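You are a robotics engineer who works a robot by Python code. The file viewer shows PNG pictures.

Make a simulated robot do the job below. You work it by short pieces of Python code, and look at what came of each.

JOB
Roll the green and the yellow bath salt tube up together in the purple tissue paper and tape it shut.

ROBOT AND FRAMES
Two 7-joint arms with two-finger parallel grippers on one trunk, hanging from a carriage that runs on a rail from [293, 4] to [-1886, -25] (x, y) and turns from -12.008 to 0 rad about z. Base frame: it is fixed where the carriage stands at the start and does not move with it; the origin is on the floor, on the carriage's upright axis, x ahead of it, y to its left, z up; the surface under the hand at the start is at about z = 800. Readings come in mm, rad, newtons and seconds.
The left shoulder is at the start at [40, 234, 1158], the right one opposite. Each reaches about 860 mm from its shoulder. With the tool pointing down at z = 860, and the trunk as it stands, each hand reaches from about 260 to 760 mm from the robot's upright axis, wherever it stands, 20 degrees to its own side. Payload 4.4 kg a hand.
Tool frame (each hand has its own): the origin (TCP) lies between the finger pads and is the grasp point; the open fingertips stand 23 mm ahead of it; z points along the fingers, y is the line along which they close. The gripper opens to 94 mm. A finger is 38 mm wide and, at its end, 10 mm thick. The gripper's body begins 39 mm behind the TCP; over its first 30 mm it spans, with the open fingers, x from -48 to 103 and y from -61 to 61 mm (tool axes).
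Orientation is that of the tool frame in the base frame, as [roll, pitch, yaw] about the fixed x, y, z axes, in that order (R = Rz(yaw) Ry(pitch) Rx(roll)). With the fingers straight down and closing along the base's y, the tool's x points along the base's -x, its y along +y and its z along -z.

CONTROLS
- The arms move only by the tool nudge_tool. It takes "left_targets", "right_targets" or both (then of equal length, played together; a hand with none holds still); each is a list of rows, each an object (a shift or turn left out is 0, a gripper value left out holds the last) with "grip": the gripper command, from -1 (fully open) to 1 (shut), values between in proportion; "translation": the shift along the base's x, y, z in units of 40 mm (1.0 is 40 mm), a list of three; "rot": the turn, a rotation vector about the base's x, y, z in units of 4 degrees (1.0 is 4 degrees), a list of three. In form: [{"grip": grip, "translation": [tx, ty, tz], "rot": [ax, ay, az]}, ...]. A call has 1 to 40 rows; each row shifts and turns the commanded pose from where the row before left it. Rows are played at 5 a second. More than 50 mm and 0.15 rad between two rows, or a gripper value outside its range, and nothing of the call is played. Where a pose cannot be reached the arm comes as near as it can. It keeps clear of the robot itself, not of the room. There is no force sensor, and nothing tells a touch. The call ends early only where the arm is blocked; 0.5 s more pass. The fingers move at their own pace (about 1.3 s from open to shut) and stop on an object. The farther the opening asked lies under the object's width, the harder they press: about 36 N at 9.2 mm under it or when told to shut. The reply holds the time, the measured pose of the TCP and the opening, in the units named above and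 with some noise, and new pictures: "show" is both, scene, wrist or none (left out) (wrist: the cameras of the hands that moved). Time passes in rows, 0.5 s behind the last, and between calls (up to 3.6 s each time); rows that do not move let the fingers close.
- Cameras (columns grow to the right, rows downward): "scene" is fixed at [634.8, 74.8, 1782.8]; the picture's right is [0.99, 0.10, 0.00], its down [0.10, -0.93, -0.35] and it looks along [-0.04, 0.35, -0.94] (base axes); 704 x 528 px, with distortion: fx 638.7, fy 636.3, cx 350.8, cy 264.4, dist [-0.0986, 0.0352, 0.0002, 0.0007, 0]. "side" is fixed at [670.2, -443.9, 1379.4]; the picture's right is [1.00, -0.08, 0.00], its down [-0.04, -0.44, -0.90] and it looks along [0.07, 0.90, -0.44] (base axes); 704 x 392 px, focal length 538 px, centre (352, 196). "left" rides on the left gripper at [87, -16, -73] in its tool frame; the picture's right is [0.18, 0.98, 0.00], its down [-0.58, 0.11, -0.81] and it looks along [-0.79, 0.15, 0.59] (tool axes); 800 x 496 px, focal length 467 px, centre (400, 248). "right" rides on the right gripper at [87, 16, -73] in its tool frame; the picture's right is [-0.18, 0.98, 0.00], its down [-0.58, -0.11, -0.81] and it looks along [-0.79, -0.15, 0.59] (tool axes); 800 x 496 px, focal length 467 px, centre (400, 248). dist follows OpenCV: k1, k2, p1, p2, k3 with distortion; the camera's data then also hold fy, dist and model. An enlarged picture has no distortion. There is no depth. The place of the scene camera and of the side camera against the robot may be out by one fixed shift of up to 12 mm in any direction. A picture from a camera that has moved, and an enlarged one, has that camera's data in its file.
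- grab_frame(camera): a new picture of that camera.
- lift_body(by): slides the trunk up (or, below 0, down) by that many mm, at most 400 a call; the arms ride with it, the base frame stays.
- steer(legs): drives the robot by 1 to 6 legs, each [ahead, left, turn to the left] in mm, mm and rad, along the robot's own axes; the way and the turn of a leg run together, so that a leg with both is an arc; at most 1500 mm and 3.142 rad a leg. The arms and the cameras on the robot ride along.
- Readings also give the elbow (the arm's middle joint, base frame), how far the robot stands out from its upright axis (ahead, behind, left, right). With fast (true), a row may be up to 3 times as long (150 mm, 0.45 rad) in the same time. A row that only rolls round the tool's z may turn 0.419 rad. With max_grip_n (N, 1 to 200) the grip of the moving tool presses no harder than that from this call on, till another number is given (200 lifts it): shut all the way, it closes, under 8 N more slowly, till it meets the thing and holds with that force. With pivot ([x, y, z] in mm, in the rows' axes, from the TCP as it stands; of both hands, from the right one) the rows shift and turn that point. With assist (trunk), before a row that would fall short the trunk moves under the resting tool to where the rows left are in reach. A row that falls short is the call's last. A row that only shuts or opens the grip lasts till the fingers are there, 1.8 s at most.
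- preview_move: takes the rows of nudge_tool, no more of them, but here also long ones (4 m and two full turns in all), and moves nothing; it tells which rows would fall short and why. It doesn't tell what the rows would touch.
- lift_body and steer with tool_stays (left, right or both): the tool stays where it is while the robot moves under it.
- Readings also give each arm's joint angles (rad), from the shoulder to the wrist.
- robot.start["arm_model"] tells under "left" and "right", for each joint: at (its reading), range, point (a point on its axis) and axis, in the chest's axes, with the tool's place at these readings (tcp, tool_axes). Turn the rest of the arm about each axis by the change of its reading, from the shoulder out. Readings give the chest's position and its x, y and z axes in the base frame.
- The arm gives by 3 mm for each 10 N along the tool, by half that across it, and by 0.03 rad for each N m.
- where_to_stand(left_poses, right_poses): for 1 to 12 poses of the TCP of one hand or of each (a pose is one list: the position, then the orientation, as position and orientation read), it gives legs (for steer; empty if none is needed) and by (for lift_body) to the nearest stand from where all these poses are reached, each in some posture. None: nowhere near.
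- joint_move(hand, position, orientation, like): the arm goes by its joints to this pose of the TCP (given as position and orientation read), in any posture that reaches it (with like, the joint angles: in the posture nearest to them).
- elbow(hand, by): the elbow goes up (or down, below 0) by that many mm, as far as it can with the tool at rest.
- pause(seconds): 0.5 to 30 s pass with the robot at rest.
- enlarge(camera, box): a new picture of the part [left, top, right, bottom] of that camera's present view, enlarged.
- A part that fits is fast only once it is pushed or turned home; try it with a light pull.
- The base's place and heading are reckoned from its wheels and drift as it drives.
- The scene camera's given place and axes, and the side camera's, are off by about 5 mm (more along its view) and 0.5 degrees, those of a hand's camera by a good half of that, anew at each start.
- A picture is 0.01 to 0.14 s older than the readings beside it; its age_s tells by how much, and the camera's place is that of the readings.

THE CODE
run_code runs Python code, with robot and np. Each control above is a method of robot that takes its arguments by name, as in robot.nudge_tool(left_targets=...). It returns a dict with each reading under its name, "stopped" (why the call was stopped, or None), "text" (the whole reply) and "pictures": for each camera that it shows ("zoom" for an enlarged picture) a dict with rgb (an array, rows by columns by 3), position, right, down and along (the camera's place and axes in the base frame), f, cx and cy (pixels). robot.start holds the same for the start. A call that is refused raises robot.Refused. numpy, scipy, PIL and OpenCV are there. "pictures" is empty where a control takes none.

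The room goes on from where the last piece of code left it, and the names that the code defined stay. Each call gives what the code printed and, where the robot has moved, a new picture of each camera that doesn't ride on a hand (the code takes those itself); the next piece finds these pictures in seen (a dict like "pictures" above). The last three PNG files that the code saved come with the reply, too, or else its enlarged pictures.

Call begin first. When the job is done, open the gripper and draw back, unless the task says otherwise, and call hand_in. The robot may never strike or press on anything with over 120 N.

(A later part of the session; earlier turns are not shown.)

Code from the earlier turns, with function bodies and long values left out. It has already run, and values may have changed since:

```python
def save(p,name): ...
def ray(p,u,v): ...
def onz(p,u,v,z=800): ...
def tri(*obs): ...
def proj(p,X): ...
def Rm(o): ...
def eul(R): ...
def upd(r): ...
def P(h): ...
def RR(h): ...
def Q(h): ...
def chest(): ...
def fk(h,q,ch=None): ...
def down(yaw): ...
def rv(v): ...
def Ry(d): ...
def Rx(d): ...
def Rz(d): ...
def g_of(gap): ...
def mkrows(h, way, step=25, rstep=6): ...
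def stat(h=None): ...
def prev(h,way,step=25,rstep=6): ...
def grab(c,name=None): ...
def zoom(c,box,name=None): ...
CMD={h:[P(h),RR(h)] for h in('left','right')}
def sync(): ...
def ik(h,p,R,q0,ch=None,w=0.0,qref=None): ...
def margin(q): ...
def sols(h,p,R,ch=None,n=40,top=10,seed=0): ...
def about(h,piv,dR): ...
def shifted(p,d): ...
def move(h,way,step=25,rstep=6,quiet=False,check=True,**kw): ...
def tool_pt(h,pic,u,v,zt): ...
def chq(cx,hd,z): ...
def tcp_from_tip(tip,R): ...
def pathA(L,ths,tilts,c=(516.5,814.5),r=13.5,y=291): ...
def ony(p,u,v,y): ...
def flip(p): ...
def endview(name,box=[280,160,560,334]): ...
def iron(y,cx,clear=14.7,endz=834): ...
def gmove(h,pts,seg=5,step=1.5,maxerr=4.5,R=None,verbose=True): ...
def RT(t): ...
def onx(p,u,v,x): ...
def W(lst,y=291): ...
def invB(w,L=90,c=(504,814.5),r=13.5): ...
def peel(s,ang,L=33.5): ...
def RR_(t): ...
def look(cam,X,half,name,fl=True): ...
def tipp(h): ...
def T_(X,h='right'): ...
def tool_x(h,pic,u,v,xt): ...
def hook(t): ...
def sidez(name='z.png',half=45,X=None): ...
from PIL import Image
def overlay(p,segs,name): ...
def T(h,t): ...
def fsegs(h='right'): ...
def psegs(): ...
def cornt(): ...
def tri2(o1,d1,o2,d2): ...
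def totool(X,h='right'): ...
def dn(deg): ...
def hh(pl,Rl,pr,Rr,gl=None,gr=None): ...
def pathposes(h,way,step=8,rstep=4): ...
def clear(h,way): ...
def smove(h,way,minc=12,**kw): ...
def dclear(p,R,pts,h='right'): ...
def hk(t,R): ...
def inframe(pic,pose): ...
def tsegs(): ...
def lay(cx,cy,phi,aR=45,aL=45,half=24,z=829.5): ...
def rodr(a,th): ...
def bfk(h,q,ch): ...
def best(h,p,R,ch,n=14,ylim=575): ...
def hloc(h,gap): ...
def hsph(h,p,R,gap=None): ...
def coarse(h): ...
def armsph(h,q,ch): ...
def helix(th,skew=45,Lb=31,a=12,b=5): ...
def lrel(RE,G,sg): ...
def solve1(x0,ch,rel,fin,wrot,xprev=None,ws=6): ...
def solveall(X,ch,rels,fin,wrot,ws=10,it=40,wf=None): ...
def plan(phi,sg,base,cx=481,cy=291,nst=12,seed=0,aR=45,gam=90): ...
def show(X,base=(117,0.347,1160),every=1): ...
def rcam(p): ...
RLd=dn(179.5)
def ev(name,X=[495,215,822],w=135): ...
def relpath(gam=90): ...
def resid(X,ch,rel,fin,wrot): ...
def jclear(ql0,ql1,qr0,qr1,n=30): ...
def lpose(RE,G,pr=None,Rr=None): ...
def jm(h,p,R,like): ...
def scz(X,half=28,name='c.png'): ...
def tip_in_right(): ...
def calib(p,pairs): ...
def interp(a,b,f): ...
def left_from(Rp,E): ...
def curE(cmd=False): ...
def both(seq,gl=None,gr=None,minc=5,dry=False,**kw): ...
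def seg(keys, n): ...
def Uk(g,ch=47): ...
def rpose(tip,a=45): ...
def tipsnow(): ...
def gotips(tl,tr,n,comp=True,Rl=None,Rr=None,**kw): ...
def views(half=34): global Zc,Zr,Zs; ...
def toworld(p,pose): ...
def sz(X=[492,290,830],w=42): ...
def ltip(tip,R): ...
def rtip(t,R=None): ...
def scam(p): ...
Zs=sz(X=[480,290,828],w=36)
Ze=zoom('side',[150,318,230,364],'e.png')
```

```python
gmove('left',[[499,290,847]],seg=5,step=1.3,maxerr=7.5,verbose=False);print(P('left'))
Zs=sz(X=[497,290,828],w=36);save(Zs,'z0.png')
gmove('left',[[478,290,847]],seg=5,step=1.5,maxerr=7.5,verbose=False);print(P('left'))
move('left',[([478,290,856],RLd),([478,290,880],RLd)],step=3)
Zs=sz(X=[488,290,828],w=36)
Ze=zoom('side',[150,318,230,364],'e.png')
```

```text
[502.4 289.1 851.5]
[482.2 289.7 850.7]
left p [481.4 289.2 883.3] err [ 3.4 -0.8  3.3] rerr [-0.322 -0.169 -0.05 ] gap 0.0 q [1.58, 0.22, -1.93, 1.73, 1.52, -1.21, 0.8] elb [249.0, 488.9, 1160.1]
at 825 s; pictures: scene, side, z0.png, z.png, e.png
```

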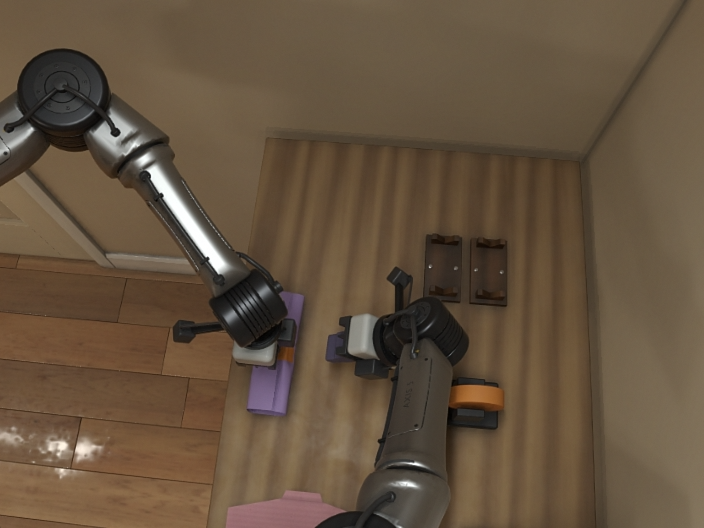

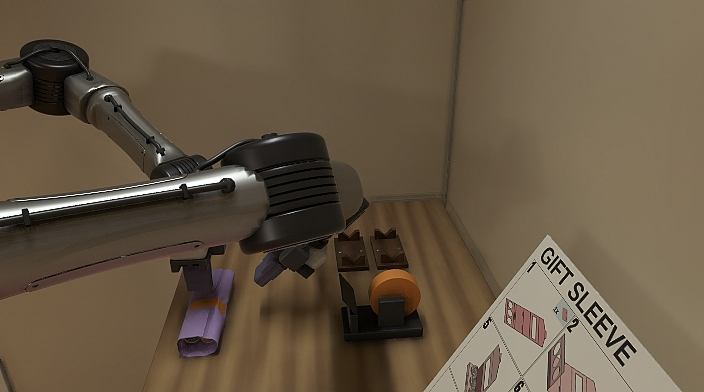

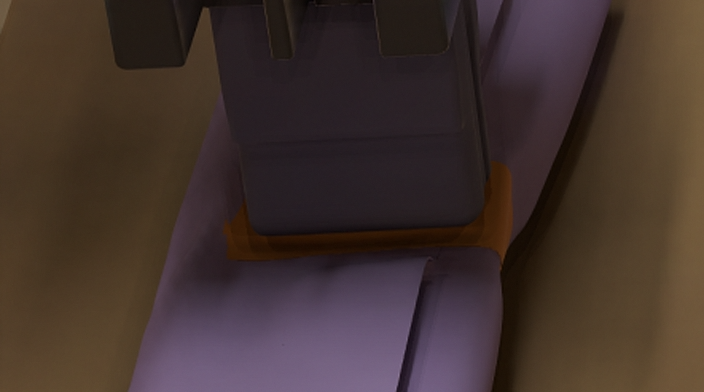

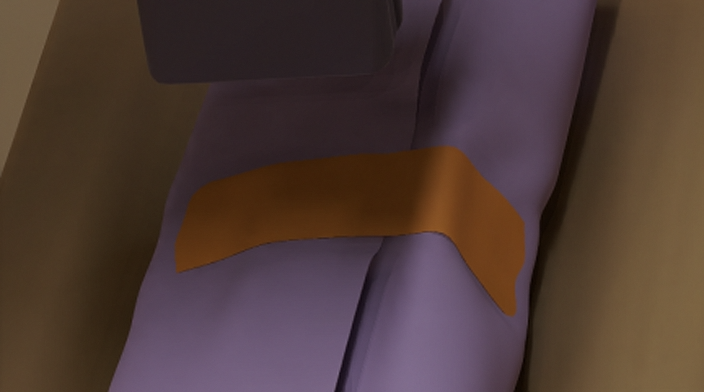

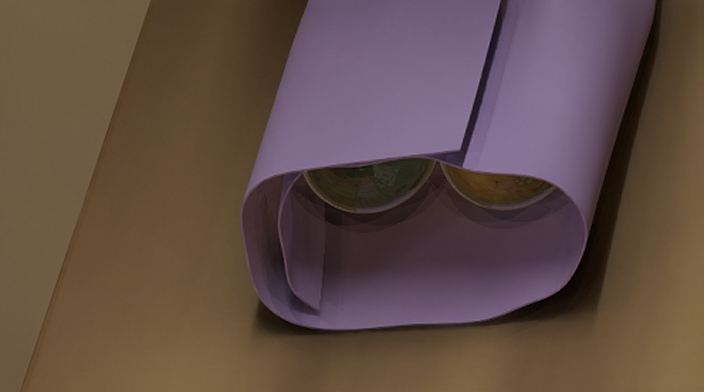

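```python
CMD['left'][0]=P('left').copy()
smove('right',[([610,270,950],None),([620,160,1000],Ry(20)@dn(90),-1.0)],minc=5,step=15,rstep=5)
smove('left',[([470,310,950],RLd),([470,430,990],RLd,-1.0)],minc=5,step=15)
upd(robot.pause(seconds=10));stat()
Zc=zoom('scene',[190,275,370,425],'c.png')
Zd=zoom('scene',[390,210,550,450],'d.png')
grab('left','l.png');
```

```text
hand-hand clearance 57 (np.int64(25), np.int64(36), array([594.   , 287.778, 896.667])) final eul deg [-160.    0.   90.]
right p [620.  160.1 998.9] err [ 0.   0.1 -1.1] rerr [ 0.23   0.201 -0.389] gap 93.3 q [1.99, 0.72, -2.2, 1.79, -0.94, 1.19, -0.09] elb [660.1, -145.8, 1267.0]
hand-hand clearance 72 (np.int64(21), np.int64(2), array([480.133, 291.511, 890.711])) final eul deg [180.   0. 180.]
left p [468.7 429.3 990.1] err [-1.3 -0.7  0.1] rerr [-0.377  0.118 -0.049] gap 93.9 q [1.75, 0.48, -1.83, 1.65, 1.72, -1.38, 0.43] elb [165.4, 535.3, 1206.9]
left p [468.8 429.3 990.4] err [-1.2 -0.7  0.4] rerr [-0.319  0.118 -0.049] gap 93.9 q [1.75, 0.48, -1.83, 1.65, 1.72, -1.38, 0.43] elb [167.8, 537.0, 1207.8]
right p [620.1 159.7 999.2] err [ 0.1 -0.3 -0.8] rerr [ 0.058  0.259 -0.389] gap 93.3 q [2.0, 0.72, -2.2, 1.79, -0.93, 1.2, -0.09] elb [658.2, -149.7, 1262.6]
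at 842 s; pictures: scene, side, c.png, d.png, l.png
```

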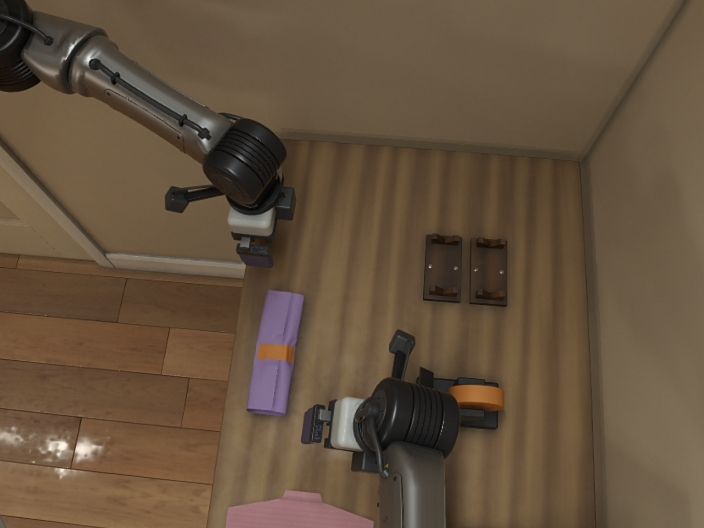

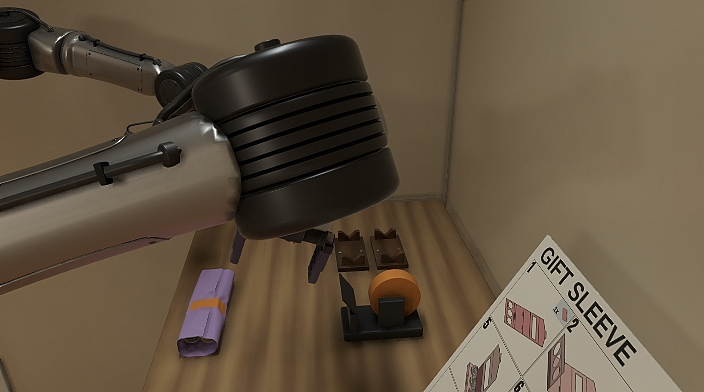

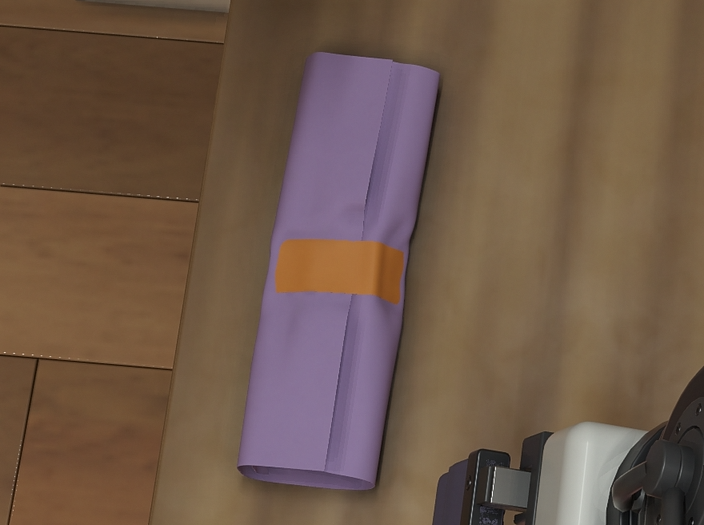

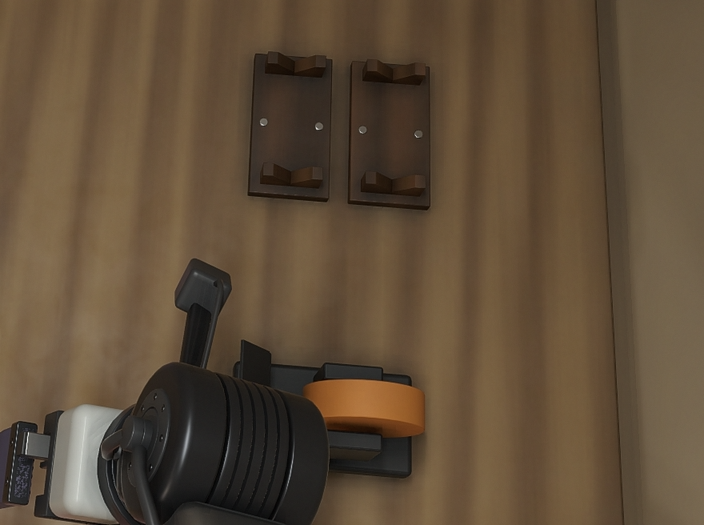

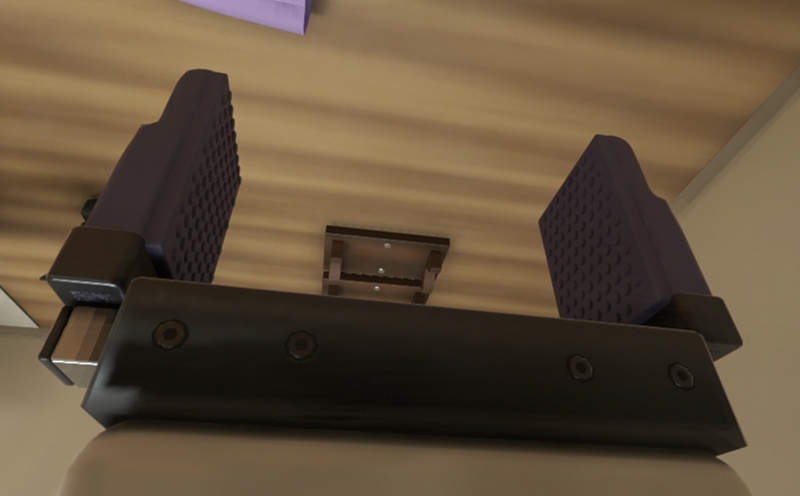

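```python
smove('left',[([490,440,950],dn(135)),([490,450,885],Rx(-10)@dn(90))],minc=5,step=15,rstep=6)
Zl=look('left',[487,370,818],85,'l.png',fl=True)
Ze=zoom('side',[150,318,230,364],'e.png')
Zs=sz(X=[488,290,828],w=50)
```

```text
hand-hand clearance 173 (np.int64(21), np.int64(45), array([471.667, 430.833, 986.667])) final eul deg [180.  10.  90.]
left p [490.9 449.6 884. ] err [ 0.9 -0.4 -1. ] rerr [-0.141  0.09  -0.004] gap 93.9 q [1.49, 0.45, -1.76, 1.42, 1.71, -1.3, -1.34] elb [177.8, 532.9, 1120.5]
px 365 175
at 845 s; pictures: scene, side, l.png, e.png, z.png
```

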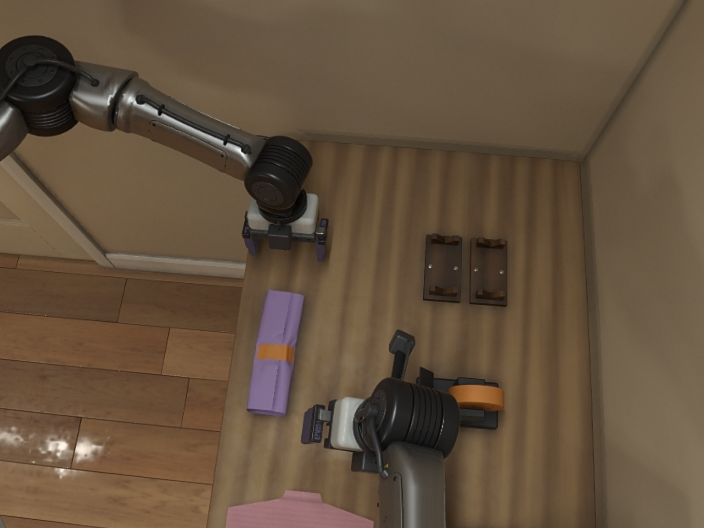

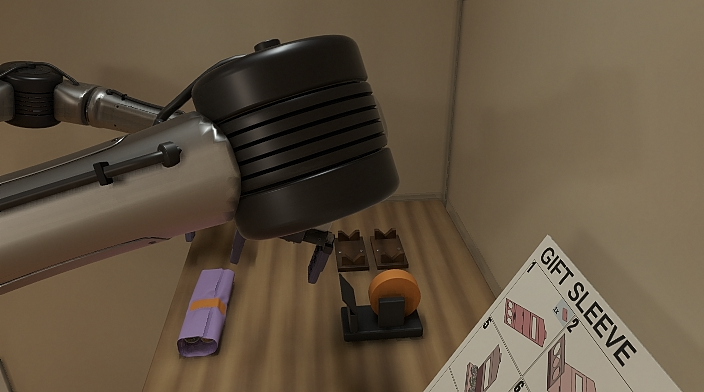

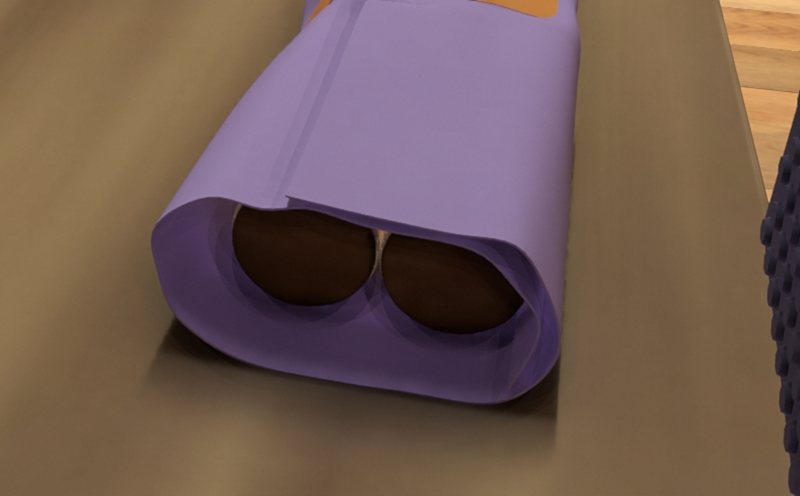

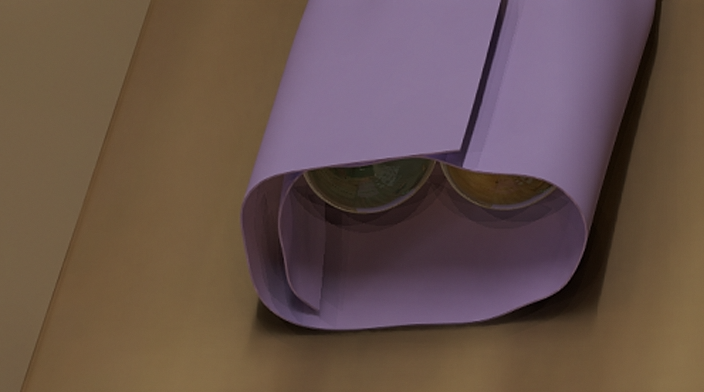

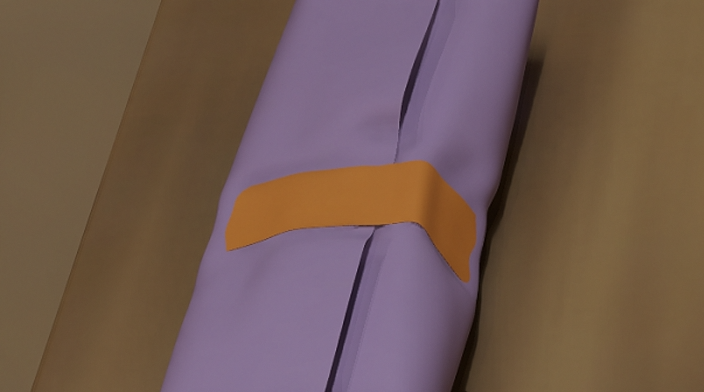

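```python
smove('left',[([480,440,1020],dn(135))],minc=5,step=15,rstep=6)
smove('right',[([600,120,1050],dn(120))],minc=5,step=15,rstep=6)
upd(robot.pause(seconds=5));stat()
a=robot.start['pictures'];b={c:grab(c) for c in ('scene','side')}
Image.fromarray(np.vstack([np.hstack([a[c]['rgb'],b[c]['rgb']]) for c in ('scene','side')])).save('cmp.png')
grab('right','r.png');Zc=zoom('scene',[190,275,370,425],'c.png')
```

```text
hand-hand clearance 191 (np.int64(27), np.int64(45), array([484.118, 444.118, 964.412])) final eul deg [180.   0. 135.]
left p [ 477.7  440.1 1020.7] err [-2.3  0.1  0.7] rerr [ 0.105  0.057 -0.068] gap 93.9 q [1.78, 0.47, -1.79, 1.6, 1.75, -1.44, -0.39] elb [169.5, 535.1, 1217.9]
hand-hand clearance 164 (np.int64(21), np.int64(45), array([ 602.222,  124.444, 1044.444])) final eul deg [180.  -0. 120.]
right p [ 600.2  120.7 1048.5] err [ 0.2  0.7 -1.5] rerr [ 0.486 -0.156 -0.253] gap 93.3 q [2.16, 0.82, -2.15, 2.09, -1.28, 1.27, -0.28] elb [645.9, -193.7, 1296.0]
left p [ 478.   439.9 1021.3] err [-2.  -0.1  1.3] rerr [ 0.057  0.105 -0.011] gap 93.9 q [1.78, 0.47, -1.79, 1.6, 1.75, -1.44, -0.39] elb [168.9, 535.0, 1216.4]
right p [ 600.4  121.  1048.3] err [ 0.4  1.  -1.7] rerr [ 0.265  0.113 -0.366] gap 93.3 q [2.16, 0.82, -2.15, 2.09, -1.28, 1.27, -0.28] elb [647.1, -191.8, 1295.4]
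at 854 s; pictures: scene, side, cmp.png, r.png, c.png
```

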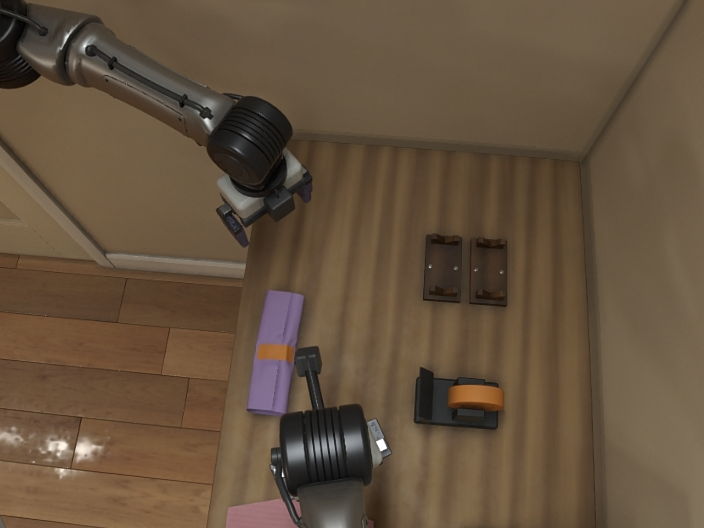

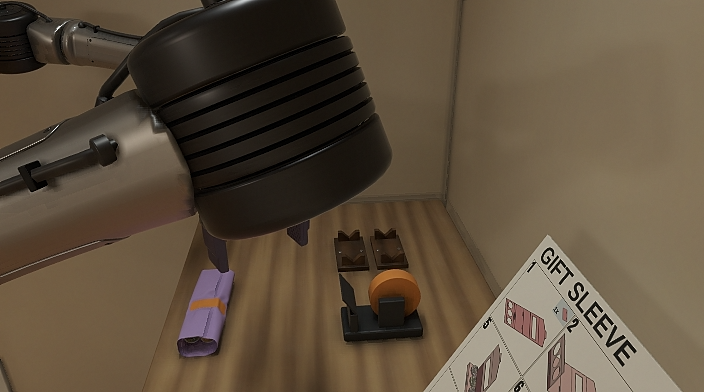

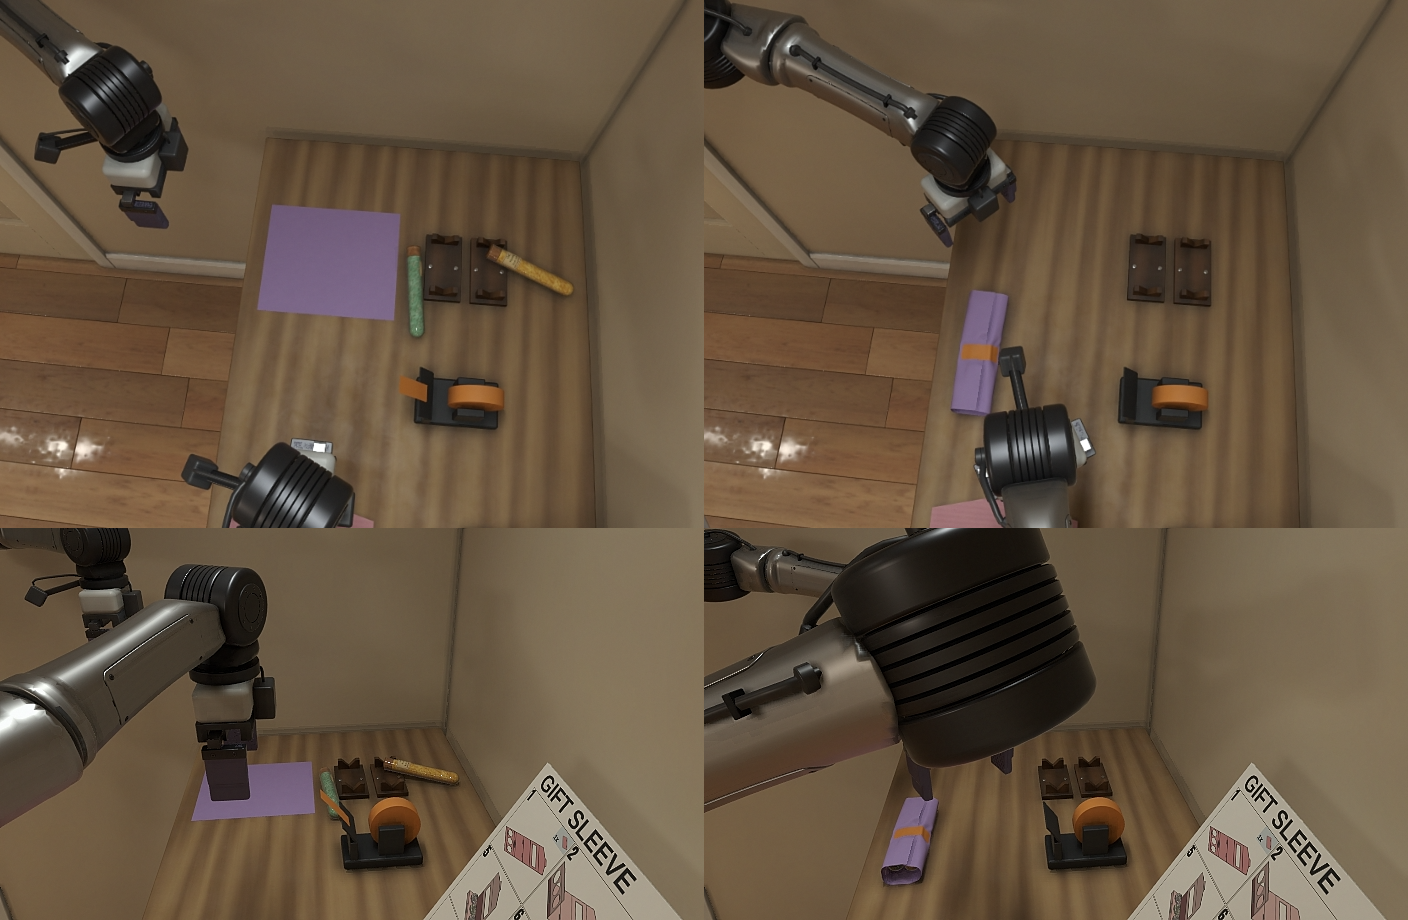

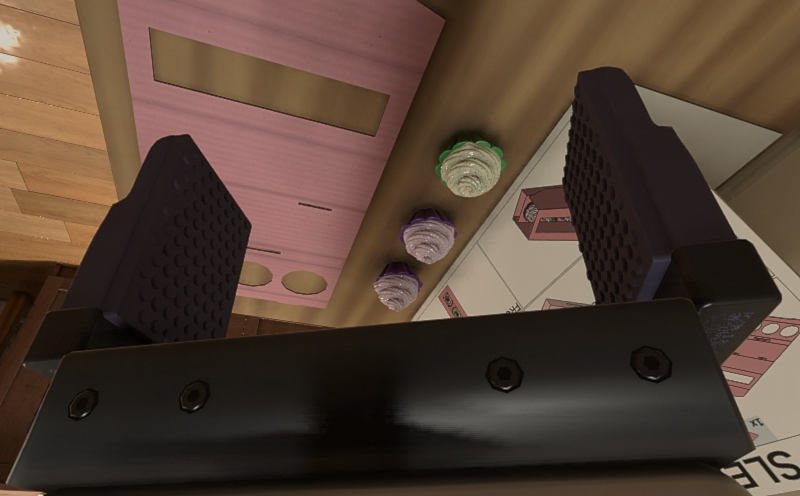

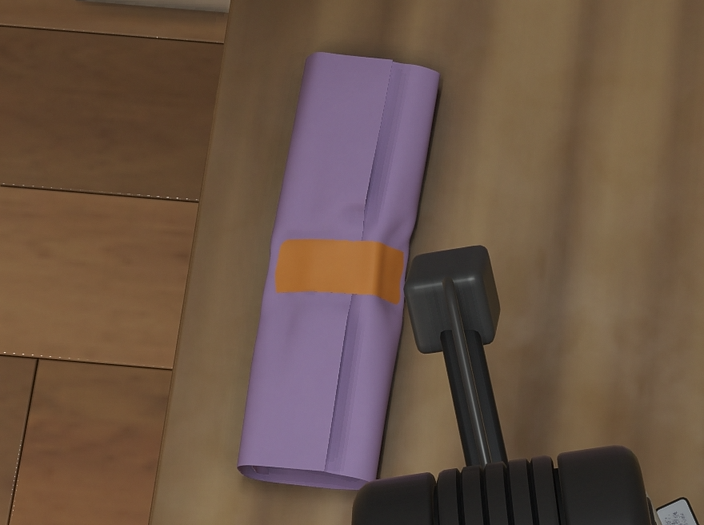

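Request:
hand_in()

```text
Handed in.
```

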